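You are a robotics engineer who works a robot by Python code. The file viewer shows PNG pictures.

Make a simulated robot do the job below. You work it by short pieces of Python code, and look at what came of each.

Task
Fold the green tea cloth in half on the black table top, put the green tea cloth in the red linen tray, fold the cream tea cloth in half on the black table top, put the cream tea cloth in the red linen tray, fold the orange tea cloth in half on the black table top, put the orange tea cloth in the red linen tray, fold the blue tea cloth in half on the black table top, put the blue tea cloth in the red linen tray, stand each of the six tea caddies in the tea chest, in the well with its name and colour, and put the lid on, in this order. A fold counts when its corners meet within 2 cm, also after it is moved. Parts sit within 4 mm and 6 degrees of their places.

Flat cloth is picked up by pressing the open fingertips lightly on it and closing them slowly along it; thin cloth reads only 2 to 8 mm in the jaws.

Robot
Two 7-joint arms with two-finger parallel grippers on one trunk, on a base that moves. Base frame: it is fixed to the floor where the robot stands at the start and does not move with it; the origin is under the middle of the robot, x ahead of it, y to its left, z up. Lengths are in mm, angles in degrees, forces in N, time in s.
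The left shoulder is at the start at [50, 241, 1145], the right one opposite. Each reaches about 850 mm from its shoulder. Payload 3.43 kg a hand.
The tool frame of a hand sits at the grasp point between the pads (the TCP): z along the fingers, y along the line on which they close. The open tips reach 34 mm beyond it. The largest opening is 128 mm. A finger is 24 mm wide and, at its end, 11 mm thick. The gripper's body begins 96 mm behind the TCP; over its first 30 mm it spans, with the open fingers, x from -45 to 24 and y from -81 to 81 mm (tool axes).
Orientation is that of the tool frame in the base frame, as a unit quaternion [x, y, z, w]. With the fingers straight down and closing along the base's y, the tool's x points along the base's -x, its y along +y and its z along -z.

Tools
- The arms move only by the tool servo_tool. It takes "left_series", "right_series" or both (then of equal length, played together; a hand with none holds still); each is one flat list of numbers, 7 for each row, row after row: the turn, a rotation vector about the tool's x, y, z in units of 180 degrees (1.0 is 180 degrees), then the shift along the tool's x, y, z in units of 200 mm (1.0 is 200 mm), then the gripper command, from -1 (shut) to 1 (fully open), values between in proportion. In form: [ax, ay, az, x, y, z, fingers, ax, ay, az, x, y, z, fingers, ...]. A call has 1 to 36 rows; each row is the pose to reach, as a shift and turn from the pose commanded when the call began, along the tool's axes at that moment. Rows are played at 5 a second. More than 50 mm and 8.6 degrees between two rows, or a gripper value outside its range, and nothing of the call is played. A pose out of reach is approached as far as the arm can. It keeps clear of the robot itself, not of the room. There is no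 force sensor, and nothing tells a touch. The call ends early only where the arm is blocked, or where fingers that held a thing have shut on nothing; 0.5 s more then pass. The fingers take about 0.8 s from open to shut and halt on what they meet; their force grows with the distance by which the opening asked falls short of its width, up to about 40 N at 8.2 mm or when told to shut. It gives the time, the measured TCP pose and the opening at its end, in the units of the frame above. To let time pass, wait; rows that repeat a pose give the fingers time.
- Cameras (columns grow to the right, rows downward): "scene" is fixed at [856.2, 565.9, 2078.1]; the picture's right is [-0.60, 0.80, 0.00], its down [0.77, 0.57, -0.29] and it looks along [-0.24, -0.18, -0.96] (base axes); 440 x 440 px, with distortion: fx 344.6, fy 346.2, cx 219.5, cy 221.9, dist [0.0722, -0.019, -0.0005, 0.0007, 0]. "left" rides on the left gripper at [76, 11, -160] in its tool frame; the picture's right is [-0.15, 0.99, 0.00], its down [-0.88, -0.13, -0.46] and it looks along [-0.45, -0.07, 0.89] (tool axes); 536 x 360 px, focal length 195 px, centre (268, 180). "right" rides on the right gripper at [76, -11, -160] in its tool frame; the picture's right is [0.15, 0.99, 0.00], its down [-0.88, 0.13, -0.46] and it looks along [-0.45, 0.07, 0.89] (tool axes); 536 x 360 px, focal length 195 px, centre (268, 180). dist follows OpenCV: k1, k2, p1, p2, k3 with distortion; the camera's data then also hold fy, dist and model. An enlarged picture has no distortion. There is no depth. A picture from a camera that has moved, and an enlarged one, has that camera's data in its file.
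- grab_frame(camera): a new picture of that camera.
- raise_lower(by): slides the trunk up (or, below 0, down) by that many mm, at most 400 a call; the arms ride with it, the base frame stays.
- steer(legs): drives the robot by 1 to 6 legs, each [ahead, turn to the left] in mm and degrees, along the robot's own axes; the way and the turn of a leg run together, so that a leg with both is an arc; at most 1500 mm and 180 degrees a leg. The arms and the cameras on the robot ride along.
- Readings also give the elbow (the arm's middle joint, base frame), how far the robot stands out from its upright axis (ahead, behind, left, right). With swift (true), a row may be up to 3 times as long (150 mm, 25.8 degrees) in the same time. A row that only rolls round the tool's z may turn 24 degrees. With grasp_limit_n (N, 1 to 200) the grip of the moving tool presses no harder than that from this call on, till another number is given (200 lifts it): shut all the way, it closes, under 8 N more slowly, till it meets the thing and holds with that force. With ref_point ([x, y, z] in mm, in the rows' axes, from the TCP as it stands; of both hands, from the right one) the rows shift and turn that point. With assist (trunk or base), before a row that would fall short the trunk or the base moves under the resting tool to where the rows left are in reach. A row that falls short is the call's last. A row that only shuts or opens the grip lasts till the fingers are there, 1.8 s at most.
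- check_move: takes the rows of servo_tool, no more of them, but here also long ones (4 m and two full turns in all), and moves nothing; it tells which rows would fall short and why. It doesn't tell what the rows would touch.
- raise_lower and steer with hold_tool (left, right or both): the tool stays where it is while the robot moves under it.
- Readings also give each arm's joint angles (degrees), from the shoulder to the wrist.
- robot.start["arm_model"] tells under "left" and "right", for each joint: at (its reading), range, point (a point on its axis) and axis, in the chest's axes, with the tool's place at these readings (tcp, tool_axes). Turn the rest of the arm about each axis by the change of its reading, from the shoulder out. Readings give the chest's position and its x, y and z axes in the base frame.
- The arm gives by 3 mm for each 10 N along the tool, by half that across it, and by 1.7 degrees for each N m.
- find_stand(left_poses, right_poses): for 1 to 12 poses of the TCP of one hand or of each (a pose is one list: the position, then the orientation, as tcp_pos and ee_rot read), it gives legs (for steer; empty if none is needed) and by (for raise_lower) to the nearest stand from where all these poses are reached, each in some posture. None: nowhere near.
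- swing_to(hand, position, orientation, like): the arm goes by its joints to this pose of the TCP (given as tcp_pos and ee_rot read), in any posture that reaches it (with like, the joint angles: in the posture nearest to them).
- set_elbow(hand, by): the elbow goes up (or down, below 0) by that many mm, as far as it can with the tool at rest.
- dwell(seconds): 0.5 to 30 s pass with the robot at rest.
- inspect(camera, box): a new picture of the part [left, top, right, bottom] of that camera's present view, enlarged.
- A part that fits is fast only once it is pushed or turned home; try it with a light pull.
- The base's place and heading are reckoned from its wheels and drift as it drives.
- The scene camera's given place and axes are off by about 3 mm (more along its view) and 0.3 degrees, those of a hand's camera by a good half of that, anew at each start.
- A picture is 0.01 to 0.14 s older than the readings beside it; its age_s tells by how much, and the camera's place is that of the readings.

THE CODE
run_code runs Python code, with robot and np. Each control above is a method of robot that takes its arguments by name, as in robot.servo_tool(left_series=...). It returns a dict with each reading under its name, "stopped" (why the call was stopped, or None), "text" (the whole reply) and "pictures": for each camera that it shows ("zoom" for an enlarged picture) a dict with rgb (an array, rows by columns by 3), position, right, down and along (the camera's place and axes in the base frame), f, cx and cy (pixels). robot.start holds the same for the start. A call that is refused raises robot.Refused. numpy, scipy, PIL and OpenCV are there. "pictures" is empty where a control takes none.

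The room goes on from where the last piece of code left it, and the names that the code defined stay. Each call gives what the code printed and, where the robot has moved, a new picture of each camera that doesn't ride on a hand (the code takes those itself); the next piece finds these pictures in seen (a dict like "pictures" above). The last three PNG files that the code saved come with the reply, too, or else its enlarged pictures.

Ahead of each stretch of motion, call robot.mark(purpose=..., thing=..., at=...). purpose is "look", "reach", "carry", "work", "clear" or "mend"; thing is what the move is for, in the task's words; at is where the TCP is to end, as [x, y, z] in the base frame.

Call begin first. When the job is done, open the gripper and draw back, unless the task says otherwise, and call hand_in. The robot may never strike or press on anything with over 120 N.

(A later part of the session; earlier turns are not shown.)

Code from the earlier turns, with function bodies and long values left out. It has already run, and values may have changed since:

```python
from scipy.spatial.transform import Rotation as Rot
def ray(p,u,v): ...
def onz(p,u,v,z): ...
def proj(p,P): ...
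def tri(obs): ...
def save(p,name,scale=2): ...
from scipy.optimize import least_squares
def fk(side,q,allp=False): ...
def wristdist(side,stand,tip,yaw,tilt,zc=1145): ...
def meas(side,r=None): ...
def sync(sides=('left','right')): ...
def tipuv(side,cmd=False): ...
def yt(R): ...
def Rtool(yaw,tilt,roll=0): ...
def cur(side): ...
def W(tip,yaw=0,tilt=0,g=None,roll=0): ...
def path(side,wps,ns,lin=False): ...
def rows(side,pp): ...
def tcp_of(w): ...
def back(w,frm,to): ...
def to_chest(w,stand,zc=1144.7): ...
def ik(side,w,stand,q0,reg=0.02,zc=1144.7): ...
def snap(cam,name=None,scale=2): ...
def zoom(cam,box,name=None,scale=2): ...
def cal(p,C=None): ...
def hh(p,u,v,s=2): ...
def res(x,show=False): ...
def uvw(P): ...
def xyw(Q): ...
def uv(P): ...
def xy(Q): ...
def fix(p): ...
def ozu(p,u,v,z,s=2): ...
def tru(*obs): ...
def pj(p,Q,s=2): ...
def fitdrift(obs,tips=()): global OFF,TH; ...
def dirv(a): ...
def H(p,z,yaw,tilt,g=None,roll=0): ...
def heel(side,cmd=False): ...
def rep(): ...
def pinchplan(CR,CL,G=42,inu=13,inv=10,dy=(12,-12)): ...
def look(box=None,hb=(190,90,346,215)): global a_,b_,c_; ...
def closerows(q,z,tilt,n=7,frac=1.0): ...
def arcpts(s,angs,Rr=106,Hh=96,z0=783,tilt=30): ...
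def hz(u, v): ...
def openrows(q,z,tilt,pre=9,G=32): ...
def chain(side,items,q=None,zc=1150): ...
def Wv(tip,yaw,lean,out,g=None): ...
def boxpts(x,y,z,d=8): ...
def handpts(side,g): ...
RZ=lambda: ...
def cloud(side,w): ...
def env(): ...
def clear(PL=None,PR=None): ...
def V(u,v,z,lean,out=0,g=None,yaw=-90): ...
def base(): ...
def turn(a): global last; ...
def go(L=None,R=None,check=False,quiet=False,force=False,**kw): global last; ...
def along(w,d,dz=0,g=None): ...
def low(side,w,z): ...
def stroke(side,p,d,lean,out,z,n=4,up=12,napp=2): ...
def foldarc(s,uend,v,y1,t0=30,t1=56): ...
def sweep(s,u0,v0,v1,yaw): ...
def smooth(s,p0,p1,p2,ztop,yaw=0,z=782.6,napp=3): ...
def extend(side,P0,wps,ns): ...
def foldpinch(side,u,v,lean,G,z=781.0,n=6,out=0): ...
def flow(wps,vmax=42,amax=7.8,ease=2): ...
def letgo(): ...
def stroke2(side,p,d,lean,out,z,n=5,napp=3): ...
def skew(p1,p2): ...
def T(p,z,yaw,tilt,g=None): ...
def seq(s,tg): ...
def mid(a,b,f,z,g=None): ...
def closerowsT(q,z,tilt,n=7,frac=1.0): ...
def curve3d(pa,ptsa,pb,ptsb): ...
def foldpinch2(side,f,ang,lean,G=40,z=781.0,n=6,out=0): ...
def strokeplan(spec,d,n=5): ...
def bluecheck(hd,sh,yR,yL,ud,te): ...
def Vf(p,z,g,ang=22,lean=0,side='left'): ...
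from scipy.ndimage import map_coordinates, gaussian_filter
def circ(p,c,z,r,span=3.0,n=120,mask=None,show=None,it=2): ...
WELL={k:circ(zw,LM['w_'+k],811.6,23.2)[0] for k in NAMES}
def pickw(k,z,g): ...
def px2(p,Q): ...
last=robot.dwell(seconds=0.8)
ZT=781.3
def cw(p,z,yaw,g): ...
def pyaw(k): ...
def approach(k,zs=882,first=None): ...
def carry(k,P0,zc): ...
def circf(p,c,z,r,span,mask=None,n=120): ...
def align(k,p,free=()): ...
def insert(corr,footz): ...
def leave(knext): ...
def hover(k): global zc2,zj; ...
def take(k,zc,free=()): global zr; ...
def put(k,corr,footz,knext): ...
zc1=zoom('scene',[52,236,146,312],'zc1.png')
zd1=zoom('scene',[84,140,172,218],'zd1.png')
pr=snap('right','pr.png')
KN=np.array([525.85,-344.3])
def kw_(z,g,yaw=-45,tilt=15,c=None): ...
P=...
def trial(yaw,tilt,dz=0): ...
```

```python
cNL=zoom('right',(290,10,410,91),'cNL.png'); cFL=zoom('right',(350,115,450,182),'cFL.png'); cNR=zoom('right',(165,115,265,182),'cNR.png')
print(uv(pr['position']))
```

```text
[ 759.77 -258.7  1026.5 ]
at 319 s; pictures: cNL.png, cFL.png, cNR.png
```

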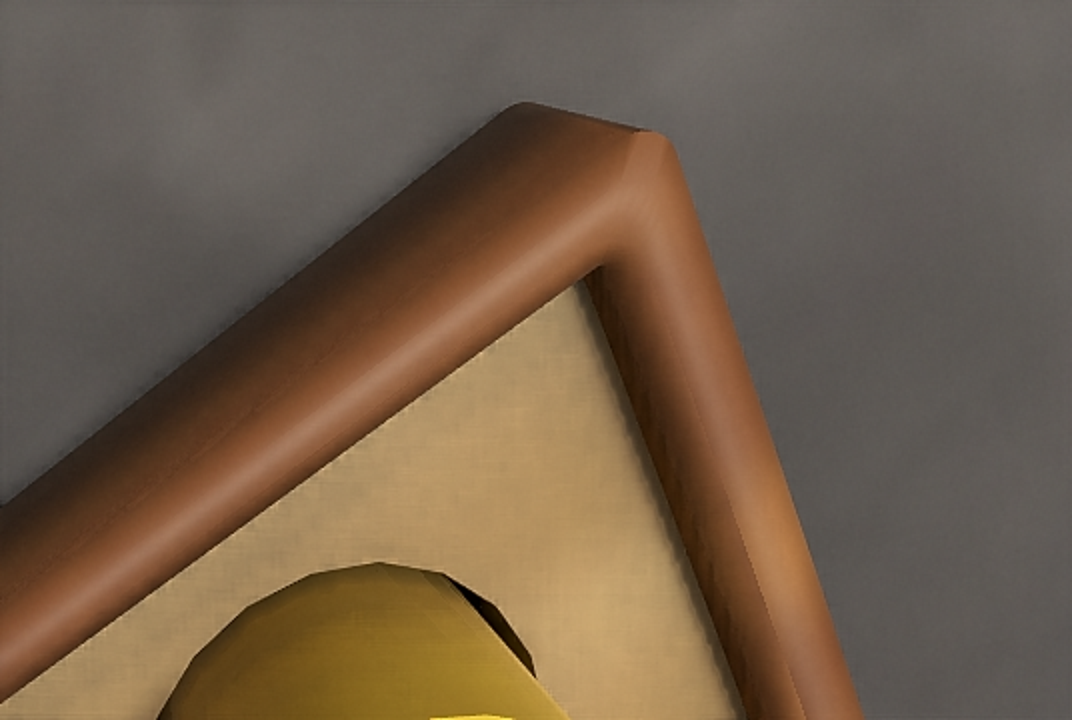

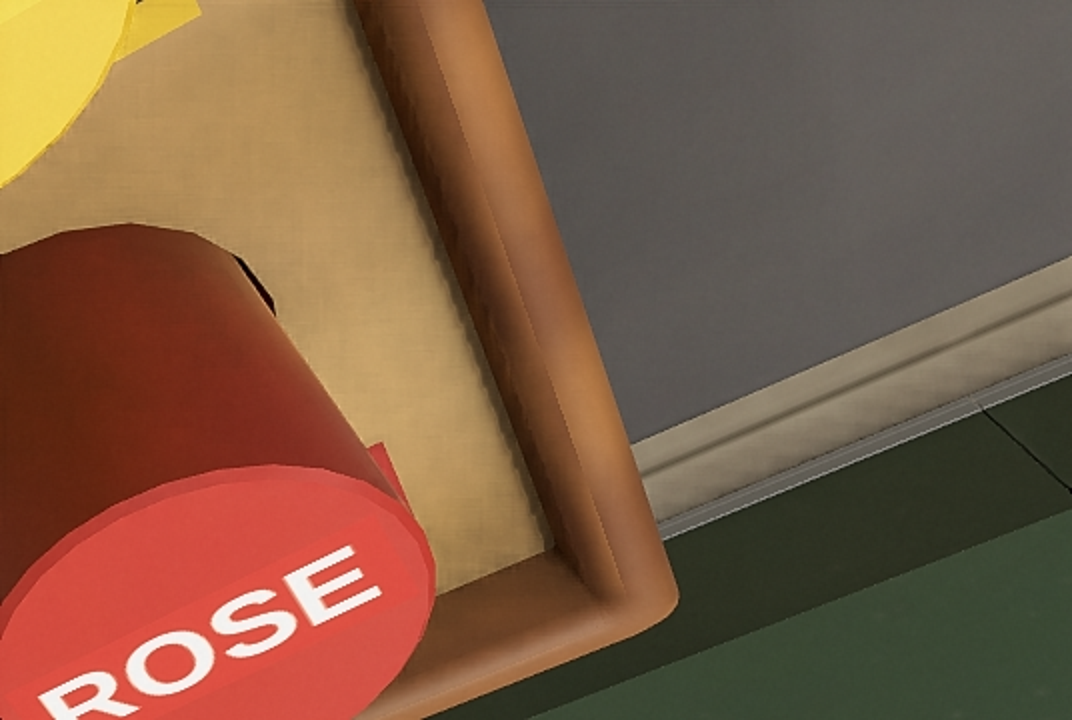

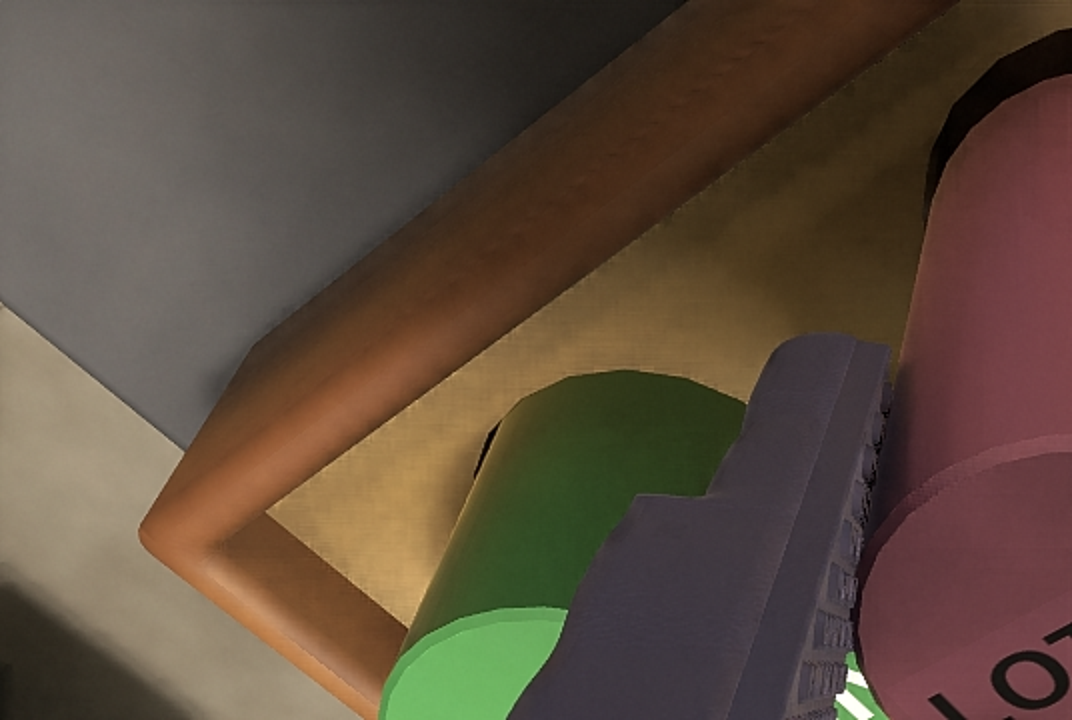

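```python
for n,p,pts,z in [('left in',cNL,[(581,283),(742,712)],811.6),('near out',cNL,[(512,106),(5,500)],ZT),('left in',cFL,[(358,10),(553,548)],811.6),('far in',cFL,[(553,548),(440,595)],811.6),('right in',cNR,[(268,512),(407,627)],811.6),('near out',cNR,[(253,348),(685,2)],ZT),('near in s',zc1,[(780,270),(530,221)],811.6),('right in s',zc1,[(73,588),(217,154)],811.6),('left out s',zc1,[(824,280),(694,740)],ZT)]:
    print(n,[ozu(p,*q,z).round(1).tolist() for q in pts])
h=kw_(876,60,-45,0)
Q=put('lotus',(-0.6,0.75),817.5,h); print(np.round(Q,1)); rep(); clear(PR=Q)
pl=zoom('right',(170,50,370,184),'pl.png')
```

```text
left in [[822.0, -218.4, 811.6], [872.7, -218.6, 811.6]]
near out [[810.9, -212.9, 781.3], [810.1, -277.3, 781.3]]
left in [[906.9, -218.2, 811.6], [993.1, -219.0, 811.6]]
far in [[993.1, -219.0, 811.6], [993.0, -232.3, 811.6]]
right in [[821.2, -451.8, 811.6], [845.0, -452.2, 811.6]]
near out [[810.3, -457.3, 781.3], [810.1, -372.4, 781.3]]
near in s [[817.7, -221.0, 811.6], [818.6, -323.2, 811.6]]
right in s [[991.3, -452.2, 811.6], [817.6, -453.5, 811.6]]
left out s [[813.4, -211.4, 781.3], [997.3, -211.9, 781.3]]
seated [ 0.38  0.   -0.05] 42.8 None
[[ 853.3 -336.9  846.4  -45.    15.     0.    58. ]
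 [ 848.9 -337.   875.6  -45.    14.8    0.    58.2]
 [ 810.6 -337.9  884.5  -45.    13.     0.    59.6]
 [ 771.  -338.8  886.   -45.    11.2    0.    60. ]
 [ 731.4 -339.7  885.9  -45.     9.4    0.    60. ]
 [ 691.7 -340.6  885.7  -45.     7.6    0.    60. ]
 [ 652.  -341.5  885.3  -45.     5.8    0.    60. ]
 [ 612.4 -342.4  884.7  -45.     4.     0.    60. ]
 [ 572.7 -343.2  883.9  -45.     2.1    0.    60. ]
 [ 541.4 -344.   879.2  -45.     0.7    0.    60. ]
 [ 525.8 -344.3  876.   -45.    -0.     0.    60. ]]
left heel [797.8  623.35 937.04] cmd [797.59 623.2  936.91] ytr [-88.43  -4.69  25.03] grip 70.4 q [96, 47, -93, 79, 82, -69, -73]
right heel [ 845.78 -329.02  827.28] cmd [ 845.48 -329.08  827.82] ytr [-45.05  14.94  -0.18] grip 58.0 q [101, 84, -113, 86, -102, 72, -112]
base [261.92 134.04] 17.6 chest z 1149.7 t 321.7 stopped None
min hand-hand, left-room, right-room, lowest z: [775.09 101.4   16.76 843.27] rows [ 1  0 10  0]
at 322 s; pictures: scene, pl.png
```

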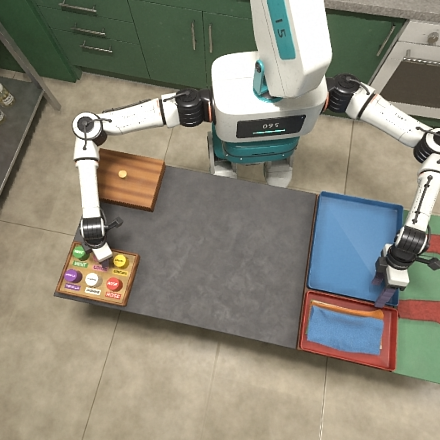

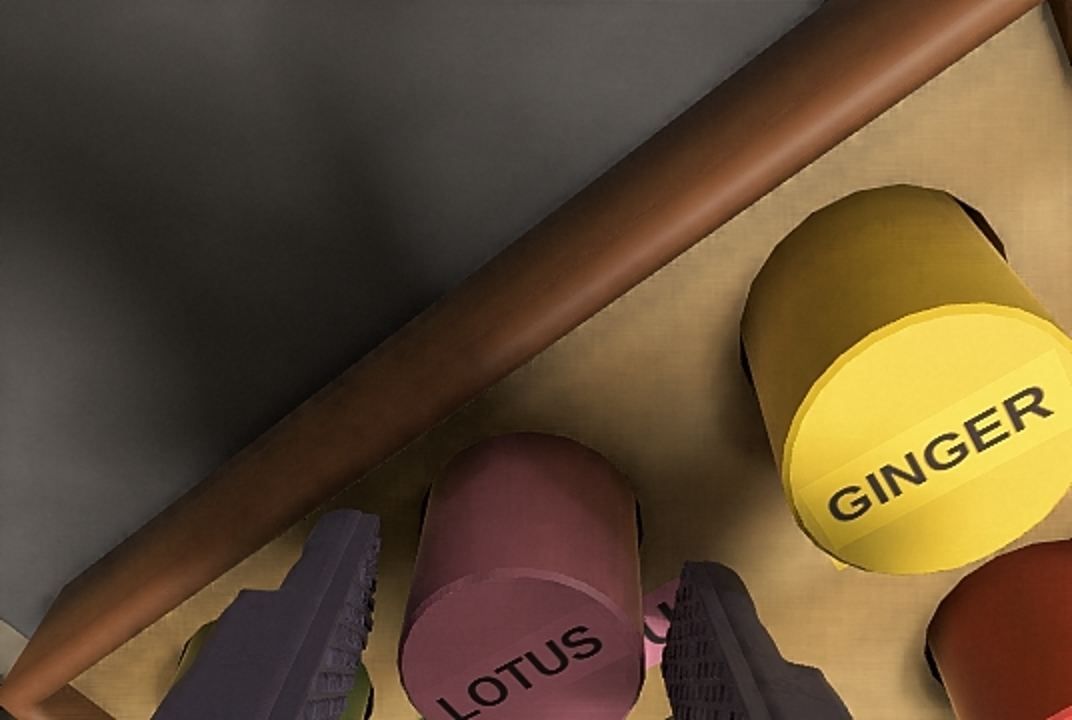

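```python
robot.mark(purpose='reach',thing='lid of the tea chest',at=tcp_of(kw_(841,60,-45,0)))
go(R=Q)
ph=snap('right','ph.png'); zk=zoom('right',(200,80,340,174),'zk.png'); zc2=zoom('scene',[52,236,146,312],'zc2.png')
print(circ(zk,KN,862.2,15.5))
```

```text
left heel [797.71 623.39 937.04] cmd [797.59 623.2  936.91] ytr [-88.43  -4.69  25.03] grip 70.4 q [96, 47, -93, 79, 82, -69, -73]
right heel [ 518.44 -336.3   875.43] cmd [ 517.72 -336.17  876.  ] ytr [-44.79   0.34   0.06] grip 58.0 q [98, 141, -93, 130, -94, 95, -130]
base [261.92 134.04] 17.6 chest z 1150.8 t 324.4 stopped None
(array([ 527.1 , -344.21,  862.2 ]), np.float64(16.012414959108757), np.int64(86), 109)
at 324 s; pictures: scene, ph.png, zk.png, zc2.png
```

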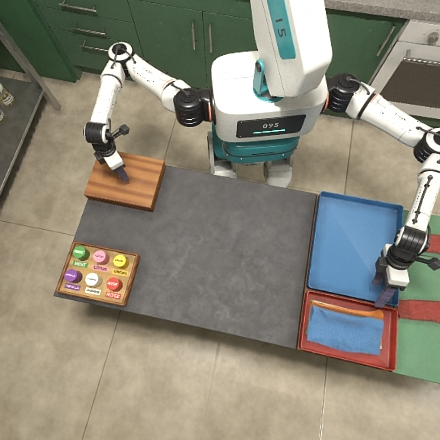

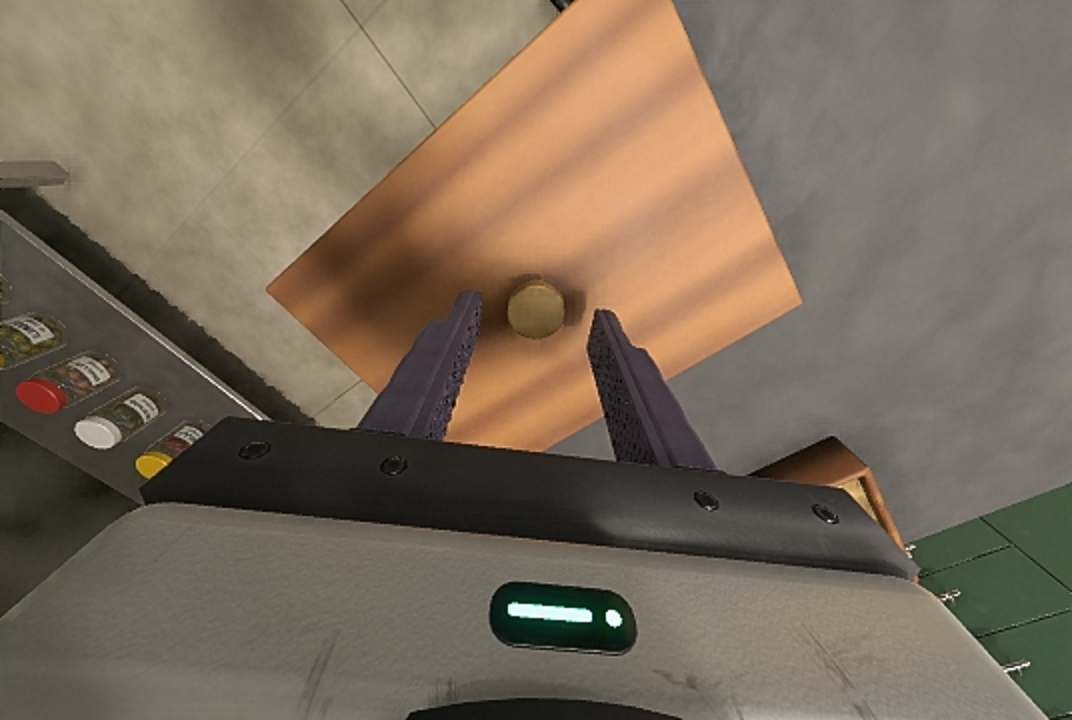

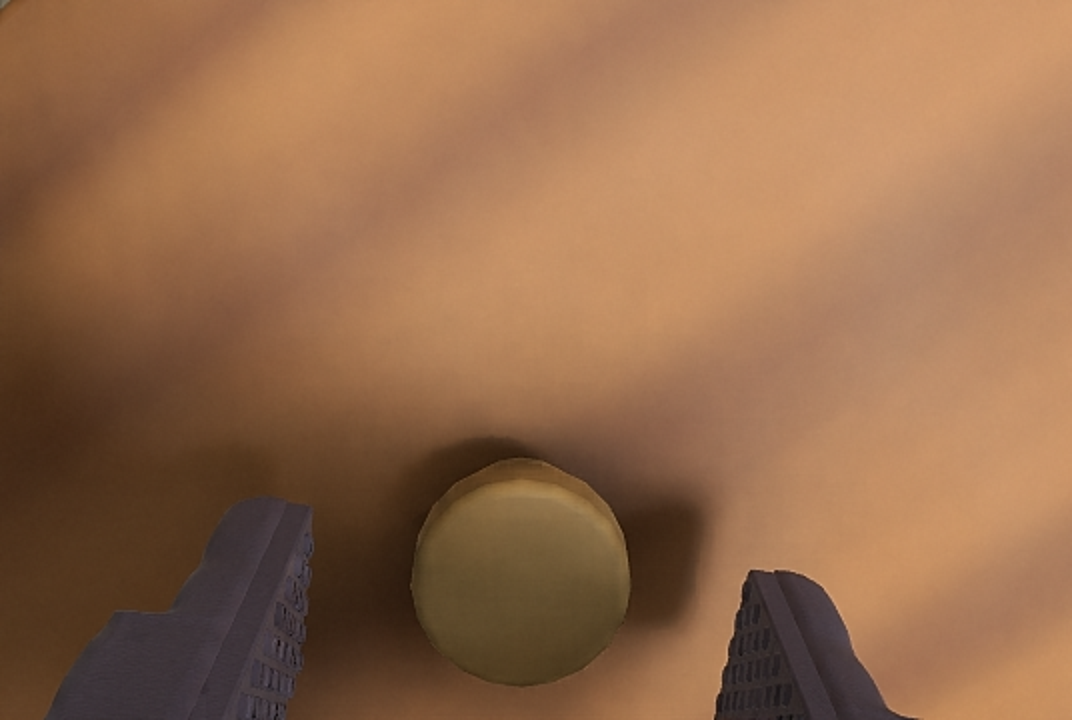

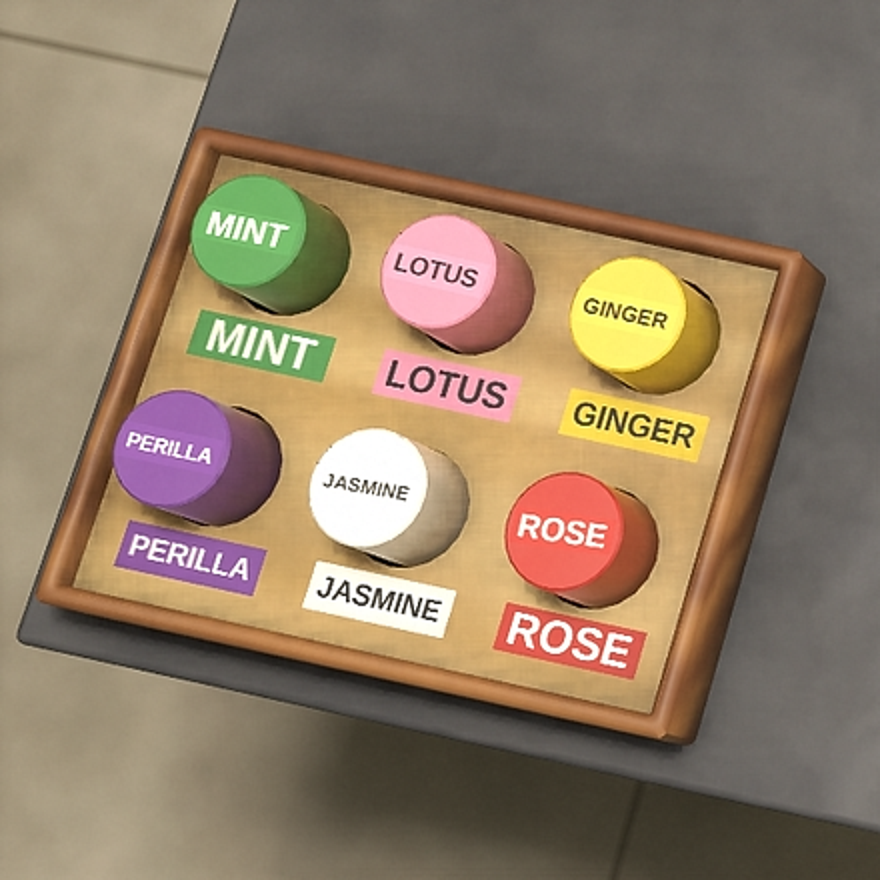

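```python
kNR=zoom('right',(110,125,170,165),'kNR.png'); kFL=zoom('right',(365,128,425,168),'kFL.png'); zd3=zoom('scene',[80,140,172,218],'zd3.png')
for q in [(266,289),(575,0),(670,0),(802,302),(548,449),(378,396)]: print(q,ozu(ph,*q,834).round(1))
print('tip',tipuv('right'))
```

```text
(266, 289) [ 424.3 -475.4  834. ]
(575, 0) [ 424.2 -246.   834. ]
(670, 0) [ 450. -211.  834.]
(802, 302) [ 629.4 -211.3  834. ]
(548, 449) [ 630.9 -408.7  834. ]
(378, 396) [ 519.8 -478.   834. ]
tip [ 526.61 -344.4   875.5 ]
at 324 s; pictures: kNR.png, kFL.png, zd3.png
```

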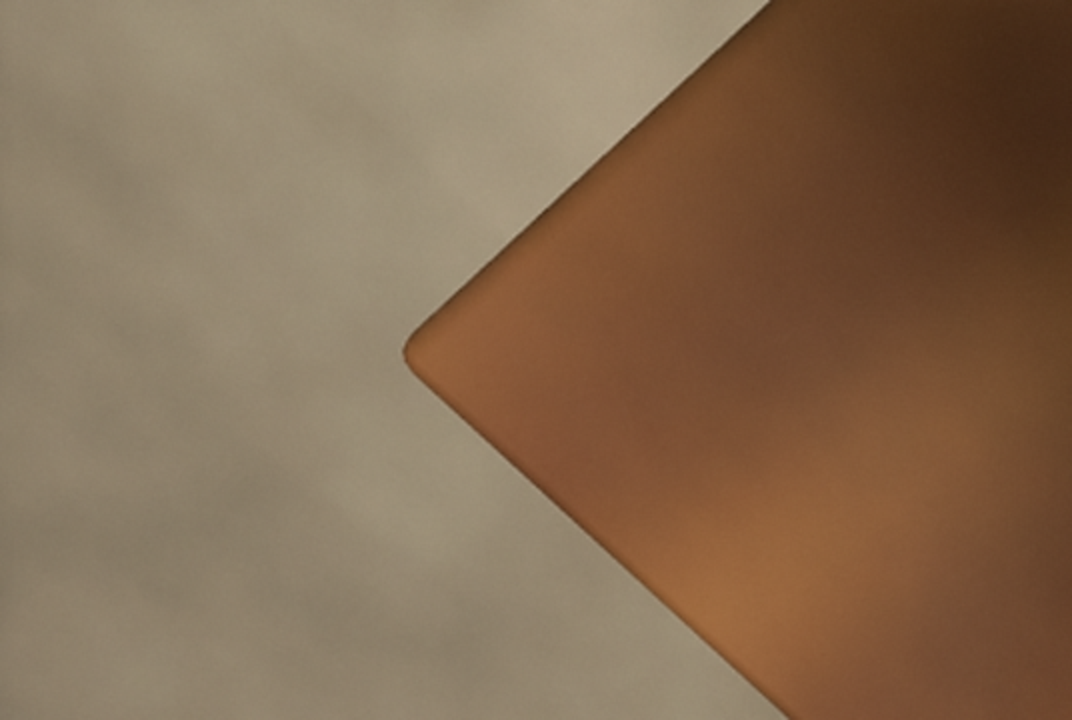

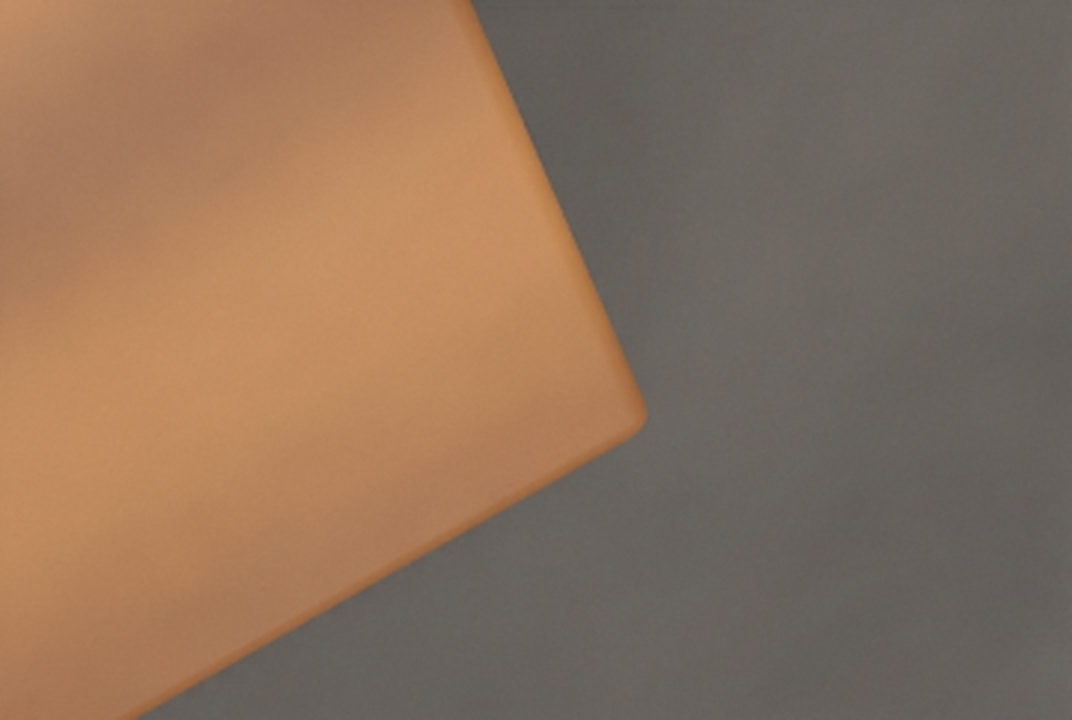

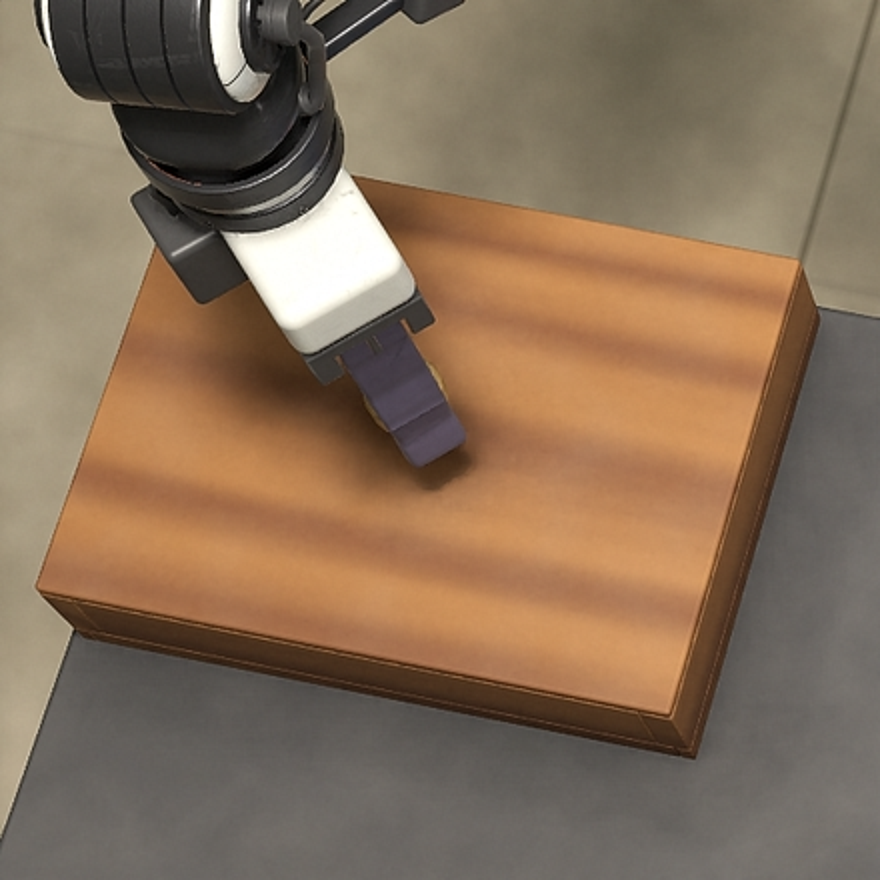

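```python
def edgepts(p,A,B,span=3,n=40,thr=8,px_=False):
    """edge points near the 3D line A-B (level), as pixel coords"""
    q=fix(p); im=gaussian_filter(q['rgb'].astype(float),(.7,.7,0)); A=np.array(A,float); B=np.array(B,float); d=(B-A)/np.linalg.norm(B-A); nn=np.array([-d[1],d[0],0]); out=[]
    for f in np.linspace(.03,.97,n):
        C=A+(B-A)*f; e=np.array([proj(q,C+nn*s) for s in (-span,span)]); px=e[0]+np.outer(np.linspace(0,1,41),e[1]-e[0])-.5
        if px.min()<1 or px[:,0].max()>im.shape[1]-2 or px[:,1].max()>im.shape[0]-2: continue
        v=np.array([map_coordinates(im[...,ch],[px[:,1],px[:,0]],order=1) for ch in range(3)]); 
        # colour edge (red minus blue), so that shading counts less
        c=(v[0]-v[2])/(v.sum(0)+30)*300; g=np.abs(c[6:]-c[:-6]); j=g.argmax()
        if 0<j<len(g)-1 and g[j]>thr:
            m=g>.5*g[j]; jj=(g*m*np.arange(len(g))).sum()/(g*m).sum()+3
            out.append(e[0]+(e[1]-e[0])*jj/40)
    return np.array(out)
def rect(c,ang,a,b,z):
    R=np.array([dirv(ang),dirv(ang+90)]); return np.array([np.r_[np.array(c[:2])+np.array(s)*[a,b]@R,z] for s in [(-1,-1),(-1,1),(1,1),(1,-1)]])  # NR NL FL FR
def lines(p,C,span=3,sides=range(4)):
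    res={}
    for i in sides:
        e=edgepts(p,C[i],C[(i+1)%4],span)
        if len(e)<5: continue
        Q=np.array([onz(fix(p),x,y,C[i][2]) for x,y in e]); ax=0 if i%2==0 else 1; t=Q[:,1-ax]-C.mean(0)[1-ax]
        s=least_squares(lambda x:Q[:,ax]-x[0]-x[1]*t,[np.median(Q[:,ax]),0],loss='cauchy',f_scale=.2)
        res[['near','left','far','right'][i]]=(round(s.x[0],2),round(np.degrees(s.x[1])*(-1 if ax==0 else 1),2),int((np.abs(s.fun)<.4).sum()),len(e))
    return {k:tuple(float(x) for x in v) for k,v in res.items()}
C=rect((527,-344.3),0,103,133,834)
print('hand',lines(ph,C)); print('scene',lines(zd3,C,sides=(0,3)))
print('NR',ozu(kNR,398,351,834),'FL',ozu(kFL,652,424,834))
for q in [(37,588),(671,716),(798,259)]: print(ozu(zd3,*q,834).round(1))
for q in [(76,634),(698,758),(820,318)]: print(ozu(zd3,*q,ZT).round(1))
print('FL tri',tru((kFL,652,424),(zd3,671,716)),'NR tri',tru((kNR,398,351),(zd1,162,133)))
```

```text
hand {'near': (423.56, 0.09, 34.0, 34.0), 'left': (-209.99, -0.12, 35.0, 35.0), 'far': (630.3, -0.2, 23.0, 24.0), 'right': (-476.92, -0.37, 18.0, 18.0)}
scene {'near': (423.63, -0.02, 29.0, 30.0), 'right': (-476.16, -0.25, 31.0, 31.0)}
NR [ 423.4 -476.1  834. ] FL [ 630.08 -211.19  834.  ]
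[ 628.  -475.3  834. ]
[ 629.8 -210.4  834. ]
[ 424.3 -211.4  834. ]
[ 628.1 -479.2  781.3]
[ 629.1 -209.9  781.3]
[ 424.8 -210.3  781.3]
FL tri (array([ 629.98, -210.79,  833.8 ]), [0.41001139168717154, 0.41001139168717904]) NR tri (array([ 423.97, -474.56,  835.29]), [0.5376337616296795, 0.5376337616295649])
at 324 s; pictures: none, as the robot has not moved
```

```python
G=W((526.4,-343.9,838.5),-45,0,58); c=cur('right')
P=np.array([c+(G-c)*f for f in (.25,.6,.88,1)]); P[:,6]=[56,52,48,46]; Gc=G.copy(); Gc[6]=0
robot.mark(purpose='reach',thing='lid of the tea chest',at=tcp_of(G))
go(R=np.vstack([P,[Gc]]),grasp_limit_n=200); print('tip',tipuv('right'))
pg=snap('right','pg.png'); tg=tipuv('right'); print('hand',lines(pg,C))
CH=np.array([905.6,-335.4])
T=W((CH[0]-.5,CH[1]-.5,838.5+57),-45,0,0)
PC=flow({'right':[Gc+[0,0,30,0,0,0,0],mid(Gc,T,.22,838.5+88),mid(Gc,T,.5,838.5+95),mid(Gc,T,.93,838.5+93),T+[-1,0,22,0,0,0,0],T]},vmax=32,ease=3)['right']
print(np.round(PC[:,:3],1)); go(R=PC,check=True)
```

```text
left heel [797.8  623.35 937.04] cmd [797.59 623.2  936.91] ytr [-88.43  -4.69  25.03] grip 70.4 q [96, 47, -93, 79, 82, -69, -73]
right heel [ 518.5  -336.1   837.98] cmd [ 518.27 -335.77  838.5 ] ytr [-44.67   0.11   0.02] grip 30.8 q [99, 142, -101, 129, -99, 90, -130]
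base [261.92 134.04] 17.6 chest z 1150.6 t 326.3 stopped None
tip [ 526.67 -344.18  838.  ]
hand {'near': (423.55, -0.01, 31.0, 32.0), 'left': (-210.16, -0.11, 32.0, 32.0), 'far': (630.27, -0.25, 17.0, 17.0), 'right': (-477.19, -0.22, 18.0, 20.0)}
[[ 526.4 -343.9  847.6]
 [ 526.4 -343.9  865.8]
 [ 537.  -343.7  890. ]
 [ 562.3 -343.1  909.1]
 [ 591.3 -342.5  922.1]
 [ 622.4 -341.9  928.1]
 [ 654.1 -341.2  931.1]
 [ 685.8 -340.5  932.9]
 [ 717.6 -339.9  933.5]
 [ 749.4 -339.2  933.5]
 [ 781.2 -338.5  933.3]
 [ 813.  -337.9  933. ]
 [ 844.8 -337.2  932.4]
 [ 876.6 -336.5  931.6]
 [ 901.5 -336.   921.9]
 [ 905.  -335.9  904.6]
 [ 905.1 -335.9  895.5]]
right 17 rows, max step [31.8  0. ]
every row is in reach
at 326 s; pictures: scene, pg.png
```

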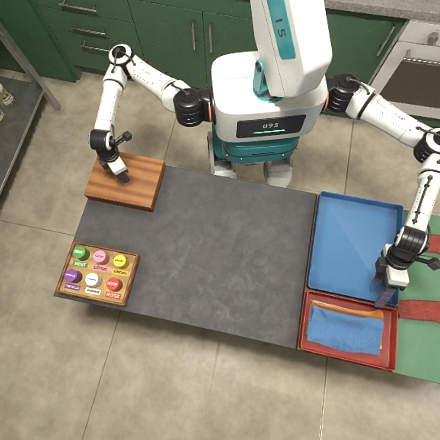

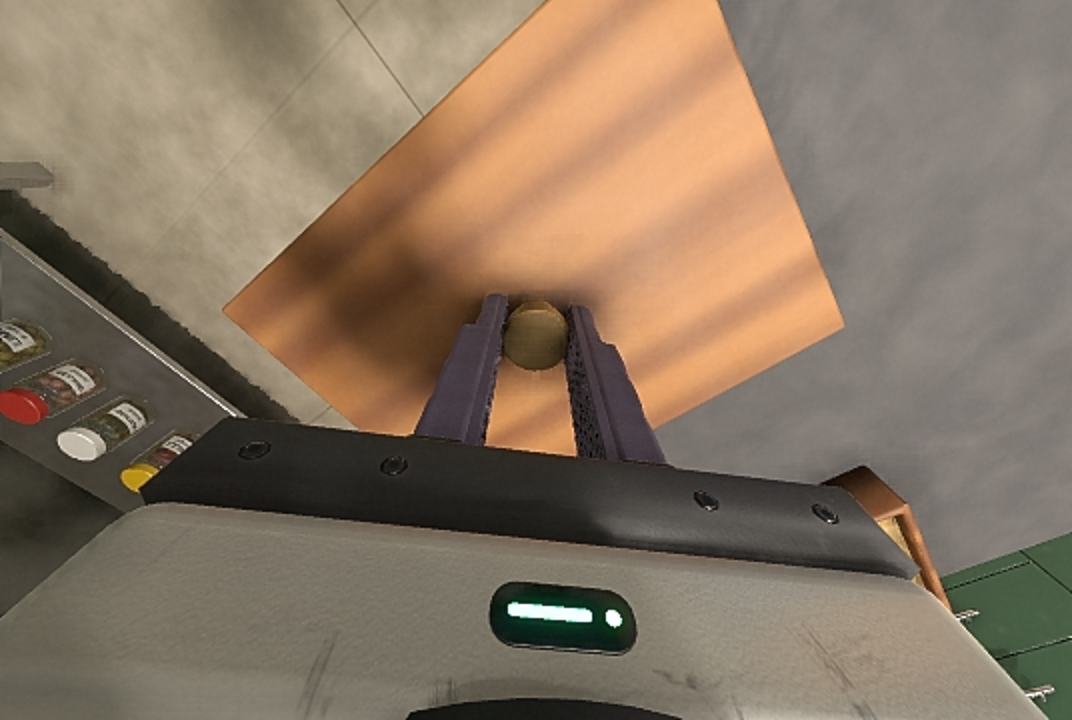

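```python
LA,LB=103.35,133.4
def lidC(x):
    R=Rot.from_euler('ZYX',x[3:6],degrees=True); return x[:3]+R.apply([[-LA,-LB,0],[-LA,LB,0],[LA,LB,0],[LA,-LB,0]])
def lidfit(pics,x0,span=4):
    x=np.array(x0,float)
    for it in range(3):
        C=lidC(x); obs=[]
        for p,sides in pics:
            for i in sides:
                e=edgepts(p,C[i],C[(i+1)%4],span if it==0 else 2.5)
                if len(e)>4: obs.append((fix(p),i,e))
        def res(x):
            C=lidC(x); r=[]
            for q,i,e in obs:
                M=(C[i]+C[(i+1)%4])/2; a=proj(q,M); d=(C[(i+1)%4]-C[i]); d/=np.linalg.norm(d); b=proj(q,M+d*20); t=(b-a)/np.linalg.norm(b-a); n=np.array([-t[1],t[0]])
                sc=abs((proj(q,M+np.array([-d[1],d[0],0]))-a)@n); r.append((e-a)@n/sc)
            return np.concatenate(r)
        s=least_squares(res,x,loss='cauchy',f_scale=.25); x=s.x
    return x,int((np.abs(s.fun)<.5).sum()),len(s.fun)
x0,_,_=r0=lidfit([(pg,range(4))],[526.9,-343.6,834,-.1,0,0]); print('on table',r0[0].round(2),r0[1:])
robot.mark(purpose='carry',thing='lid of the tea chest',at=tcp_of(T+[0,0,-26,0,0,0,0]))
go(R=PC[:5]); t=tipuv('right'); pa=snap('right','pa.png')
r=lidfit([(pa,range(4))],x0+np.r_[t-tg,0,0,0],6); print('tip',t,'lid',r[0].round(2),r[1:],'moved in hand',(r[0]-x0-np.r_[t-tg,0,0,0]).round(2))
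```

```text
on table [ 526.97 -343.79  834.18   -0.08   -0.01    0.14] (98, 99)
left heel [797.9  623.08 937.64] cmd [797.59 623.2  936.91] ytr [-88.43  -4.69  25.03] grip 70.4 q [96, 47, -93, 79, 82, -69, -73]
right heel [ 583.83 -334.36  921.8 ] cmd [ 583.13 -334.4   922.05] ytr [-44.79  -0.     0.  ] grip 30.8 q [92, 126, -82, 121, -86, 99, -123]
base [261.83 134.08] 17.6 chest z 1147.0 t 327.8 stopped None
tip [ 591.99 -342.46  921.8 ] lid [ 592.23 -342.56  918.14   -0.1    -0.11    0.44] (93, 102) moved in hand [-0.06 -0.5   0.16 -0.02 -0.1   0.3 ]
at 328 s; pictures: scene, pa.png
```

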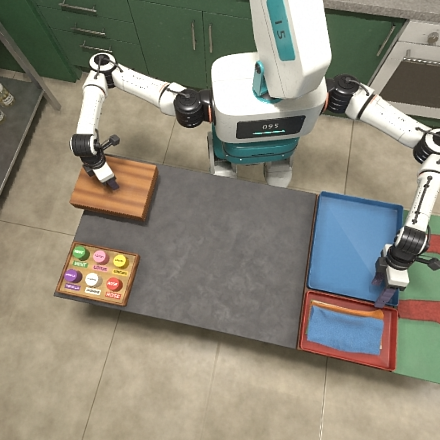

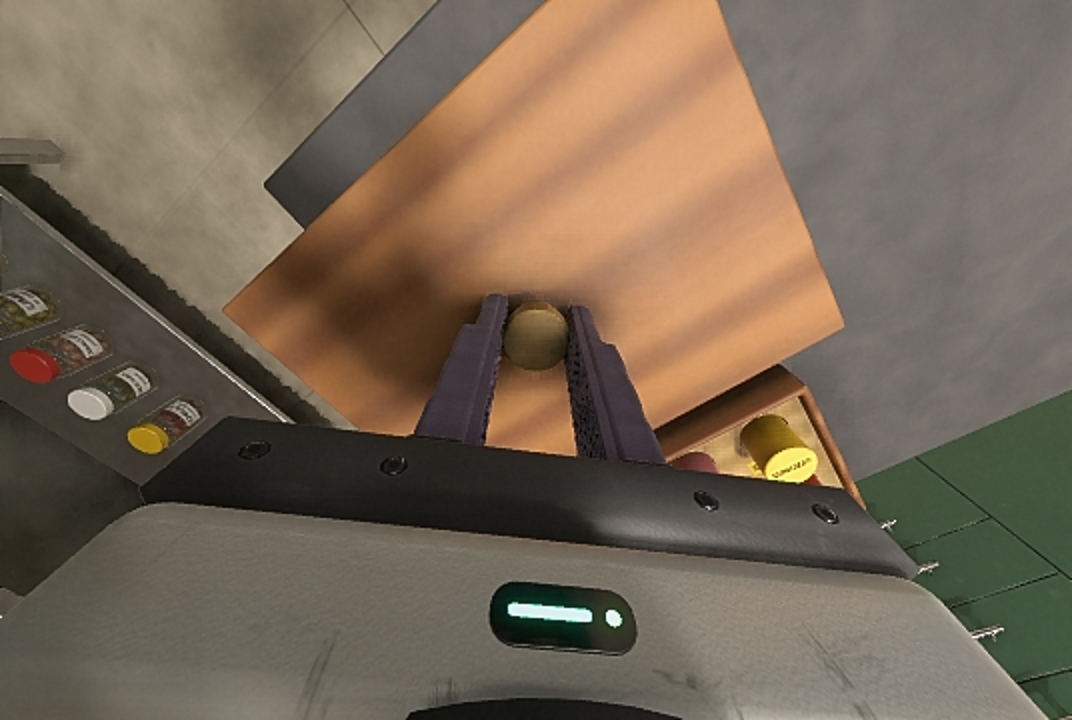

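```python
for z in (820,824,828): print(z,ozu(cNL,670,135,z).round(1),ozu(cFL,680,612,z).round(1),ozu(cNR,136,533,z).round(1),ozu(zc2,803,253,z).round(1),ozu(zc2,36,598,z).round(1),ozu(zc2,198,127,z).round(1))
zc3=zoom('scene',[52,236,146,312]); print([ (k,np.round(circf(zc3,WELL[k],855.4,21.8,3)[0]-WELL[k][:2],1).tolist()) for k in WELL])
go(R=PC[5:]); t=tipuv('right'); pb=snap('right','pb.png'); zs=zoom('scene',[42,228,152,320],'zs.png')
r=lidfit([(pb,range(4))],x0+np.r_[t-tg,0,0,0],5); print('tip',t,'lid',r[0].round(2),r[1:])
print('scene',lines(zs,lidC(r[0]),sides=(0,3)))
```

```text
820 [ 813.6 -209.5  820. ] [1003.3 -210.5  820. ] [ 811.1 -461.   820. ] [ 810.7 -211.6  820. ] [ 997.9 -460.7  820. ] [ 809.9 -460.5  820. ]
824 [ 812.5 -210.4  824. ] [ 998.5 -211.5  824. ] [ 810.1 -457.   824. ] [ 811.4 -210.4  824. ] [ 997.9 -458.8  824. ] [ 810.6 -458.5  824. ]
828 [ 811.5 -211.4  828. ] [ 993.8 -212.4  828. ] [ 809.1 -453.1  828. ] [ 812.  -209.3  828. ] [ 998.  -456.8  828. ] [ 811.2 -456.6  828. ]
[('jasmine', [-1.0, -0.3]), ('mint', [-0.8, 0.1]), ('ginger', [0.3, -0.3]), ('lotus', [-0.7, 0.4]), ('perilla', [-0.0, -0.9]), ('rose', [-0.6, -0.2])]
left heel [797.95 623.15 936.91] cmd [797.59 623.2  936.91] ytr [-88.43  -4.73  24.88] grip 70.4 q [96, 47, -94, 79, 82, -68, -73]
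right heel [ 897.14 -327.69  895.3 ] cmd [ 896.97 -327.77  895.5 ] ytr [-44.79  -0.     0.  ] grip 30.8 q [87, 64, -81, 44, -96, 94, -138]
base [261.92 134.04] 17.6 chest z 1151.3 t 331.2 stopped None
tip [ 905.3  -335.79  895.3 ] lid [ 905.35 -335.67  891.53   -0.11    0.38    0.36] (85, 88)
scene {'near': (801.63, -0.09, 24.0, 29.0), 'right': (-469.57, -0.1, 18.0, 18.0)}
at 331 s; pictures: scene, pb.png, zs.png
```

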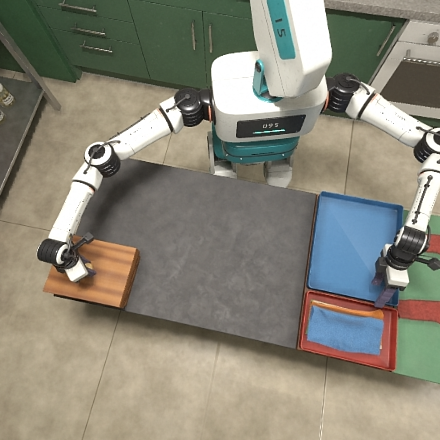

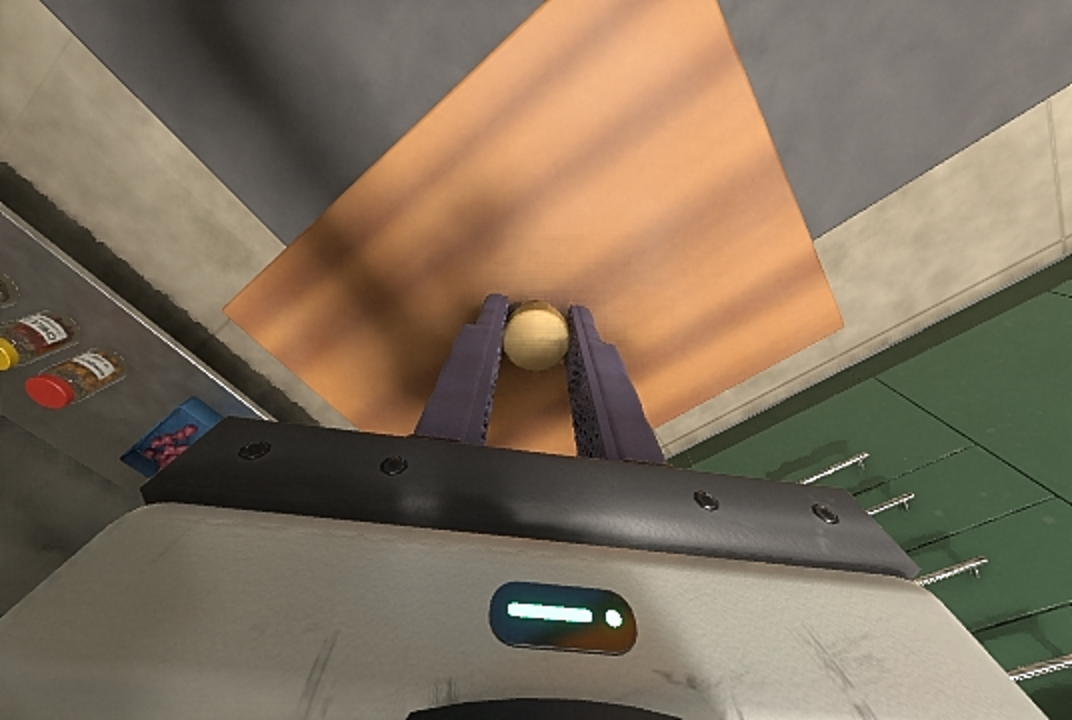

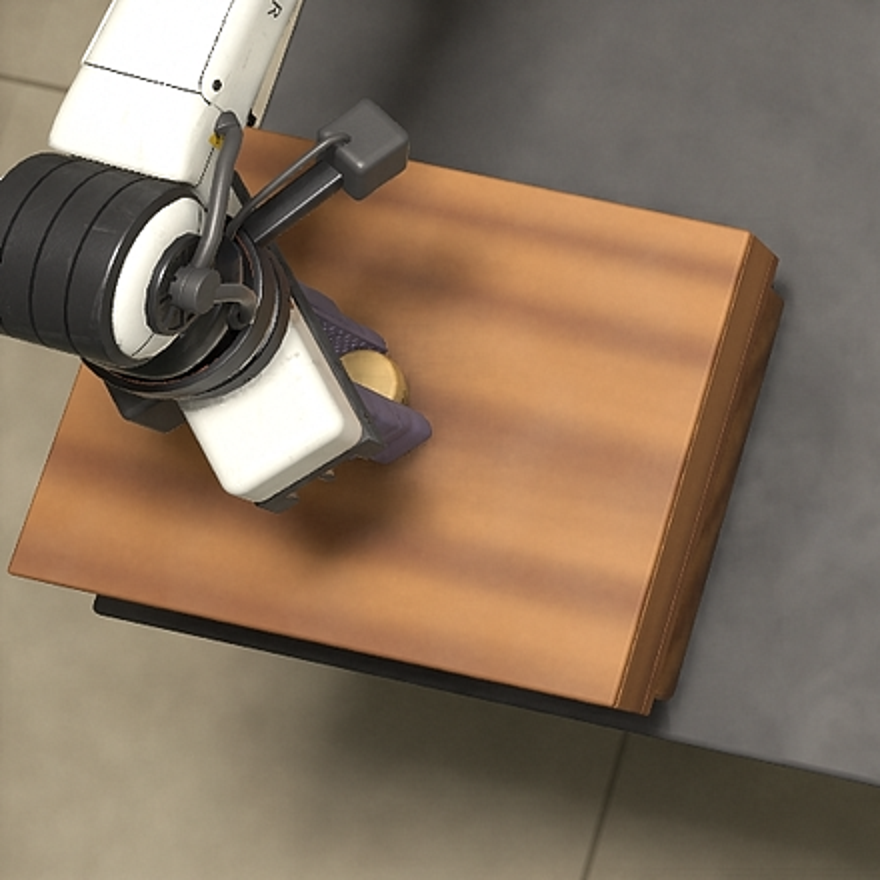

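```python
e1=zoom('scene',[122,244,152,274],'e1.png'); e2=zoom('scene',[106,292,136,322],'e2.png')
zt=r[0][2]
for n,q,z in [('NL top',(751,233),zt),('FL top',(612,707),zt),('FR top',(8,572),zt),('NL bot',(778,260),zt-52.8),('FL bot',(650,714),zt-52.8),('chest NL',(783,303),ZT),('chest FL',(674,697),ZT)]: print(n,ozu(zs,*q,z).round(1))
```

```text
NL top [ 803.6 -202.6  891.5]
FL top [1008.  -204.1  891.5]
FR top [1006.4 -468.2  891.5]
NL bot [ 803.7 -202.9  838.7]
FL bot [1007.2 -203.   838.7]
chest NL [ 813.4 -211.4  781.3]
chest FL [ 997.5 -210.8  781.3]
at 331 s; pictures: e1.png, e2.png
```

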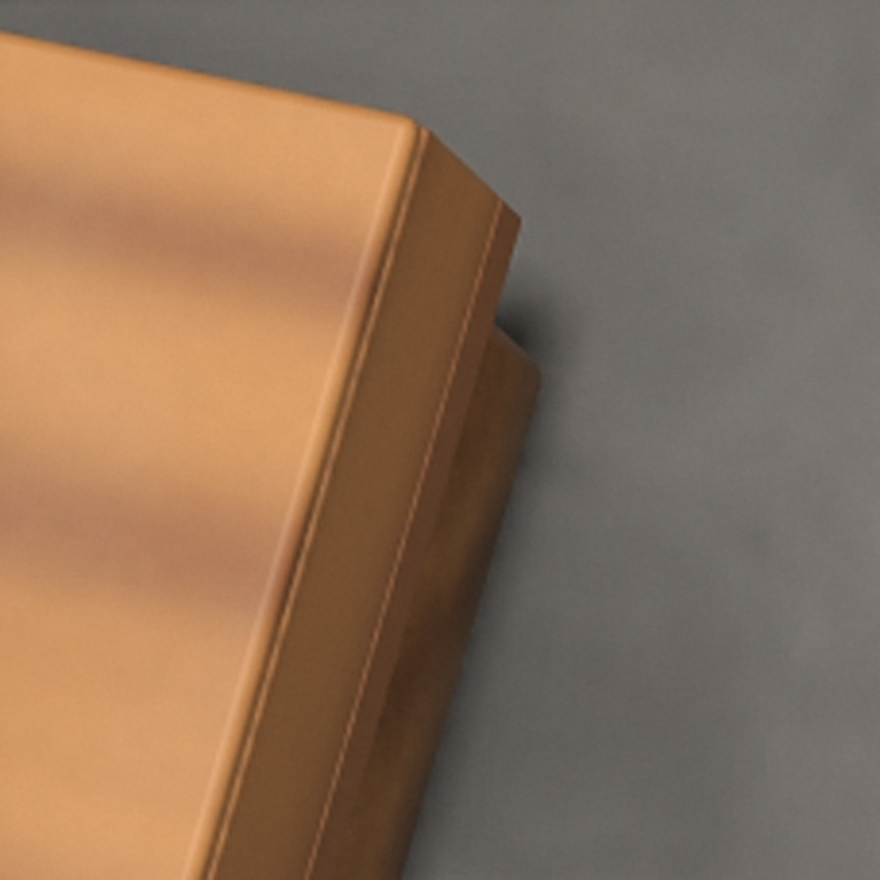

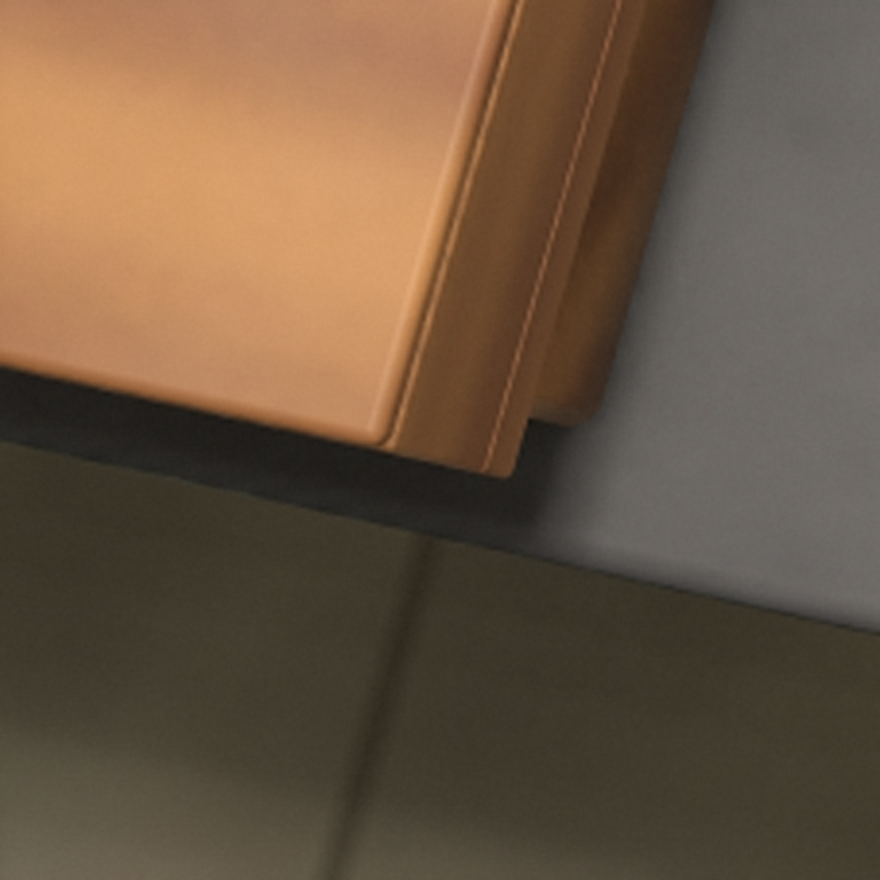

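```python
a=ozu(e1,523,218,zt-52.5);b=ozu(e1,545,366,ZT);c=ozu(e2,513,480,zt-52.5);d=ozu(e2,597,431,ZT)
print(a.round(1),b.round(1),(a-b).round(1)); print(c.round(1),d.round(1),(c-d).round(1))
print('top',ozu(e1,416,119,zt).round(1),ozu(e2,382,447,zt).round(1))
```

```text
[ 802.9 -202.6  839. ] [ 811.3 -210.9  781.3] [-8.5  8.3 57.7]
[1008. -203.  839.] [ 999.9 -210.9  781.3] [ 8.2  7.9 57.7]
top [ 802.8 -203.6  891.5] [1007.9 -203.7  891.5]
at 331 s; pictures: none, as the robot has not moved
```

```python
H=cur('right')
def down(ds):
    go(R=np.array([H+[0,0,-d,0,0,0,0] for d in ds]),quiet=True); t=tipuv('right'); p=snap('right','pb.png')
    r=lidfit([(p,range(4))],x0+np.r_[t-tg,0,0,0],5)
    print('cmd down',ds[-1],'tip',t.round(2),'dev',(t-tipuv('right',True)).round(2),'lid',r[0].round(2),r[1:],'in hand dz',round(r[0][2]-t[2],2),'grip',last['right_grip_width'],last['stopped'],last['clock']); return r[0]
xl=down([4,9,13,16,19,22,25,27])
e1b=zoom('scene',[122,244,152,274],'e1.png'); e2b=zoom('scene',[106,292,136,322],'e2.png')
```

```text
cmd down 27 tip [ 905.04 -336.1   871.  ] dev [-0.06 -0.2   2.5 ] lid [ 905.08 -336.02  867.02   -0.1     0.3     0.32] (88, 90) in hand dz -3.98 grip 30.8 None 333.0
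at 333 s; pictures: scene, pb.png, e1.png, e2.png
```

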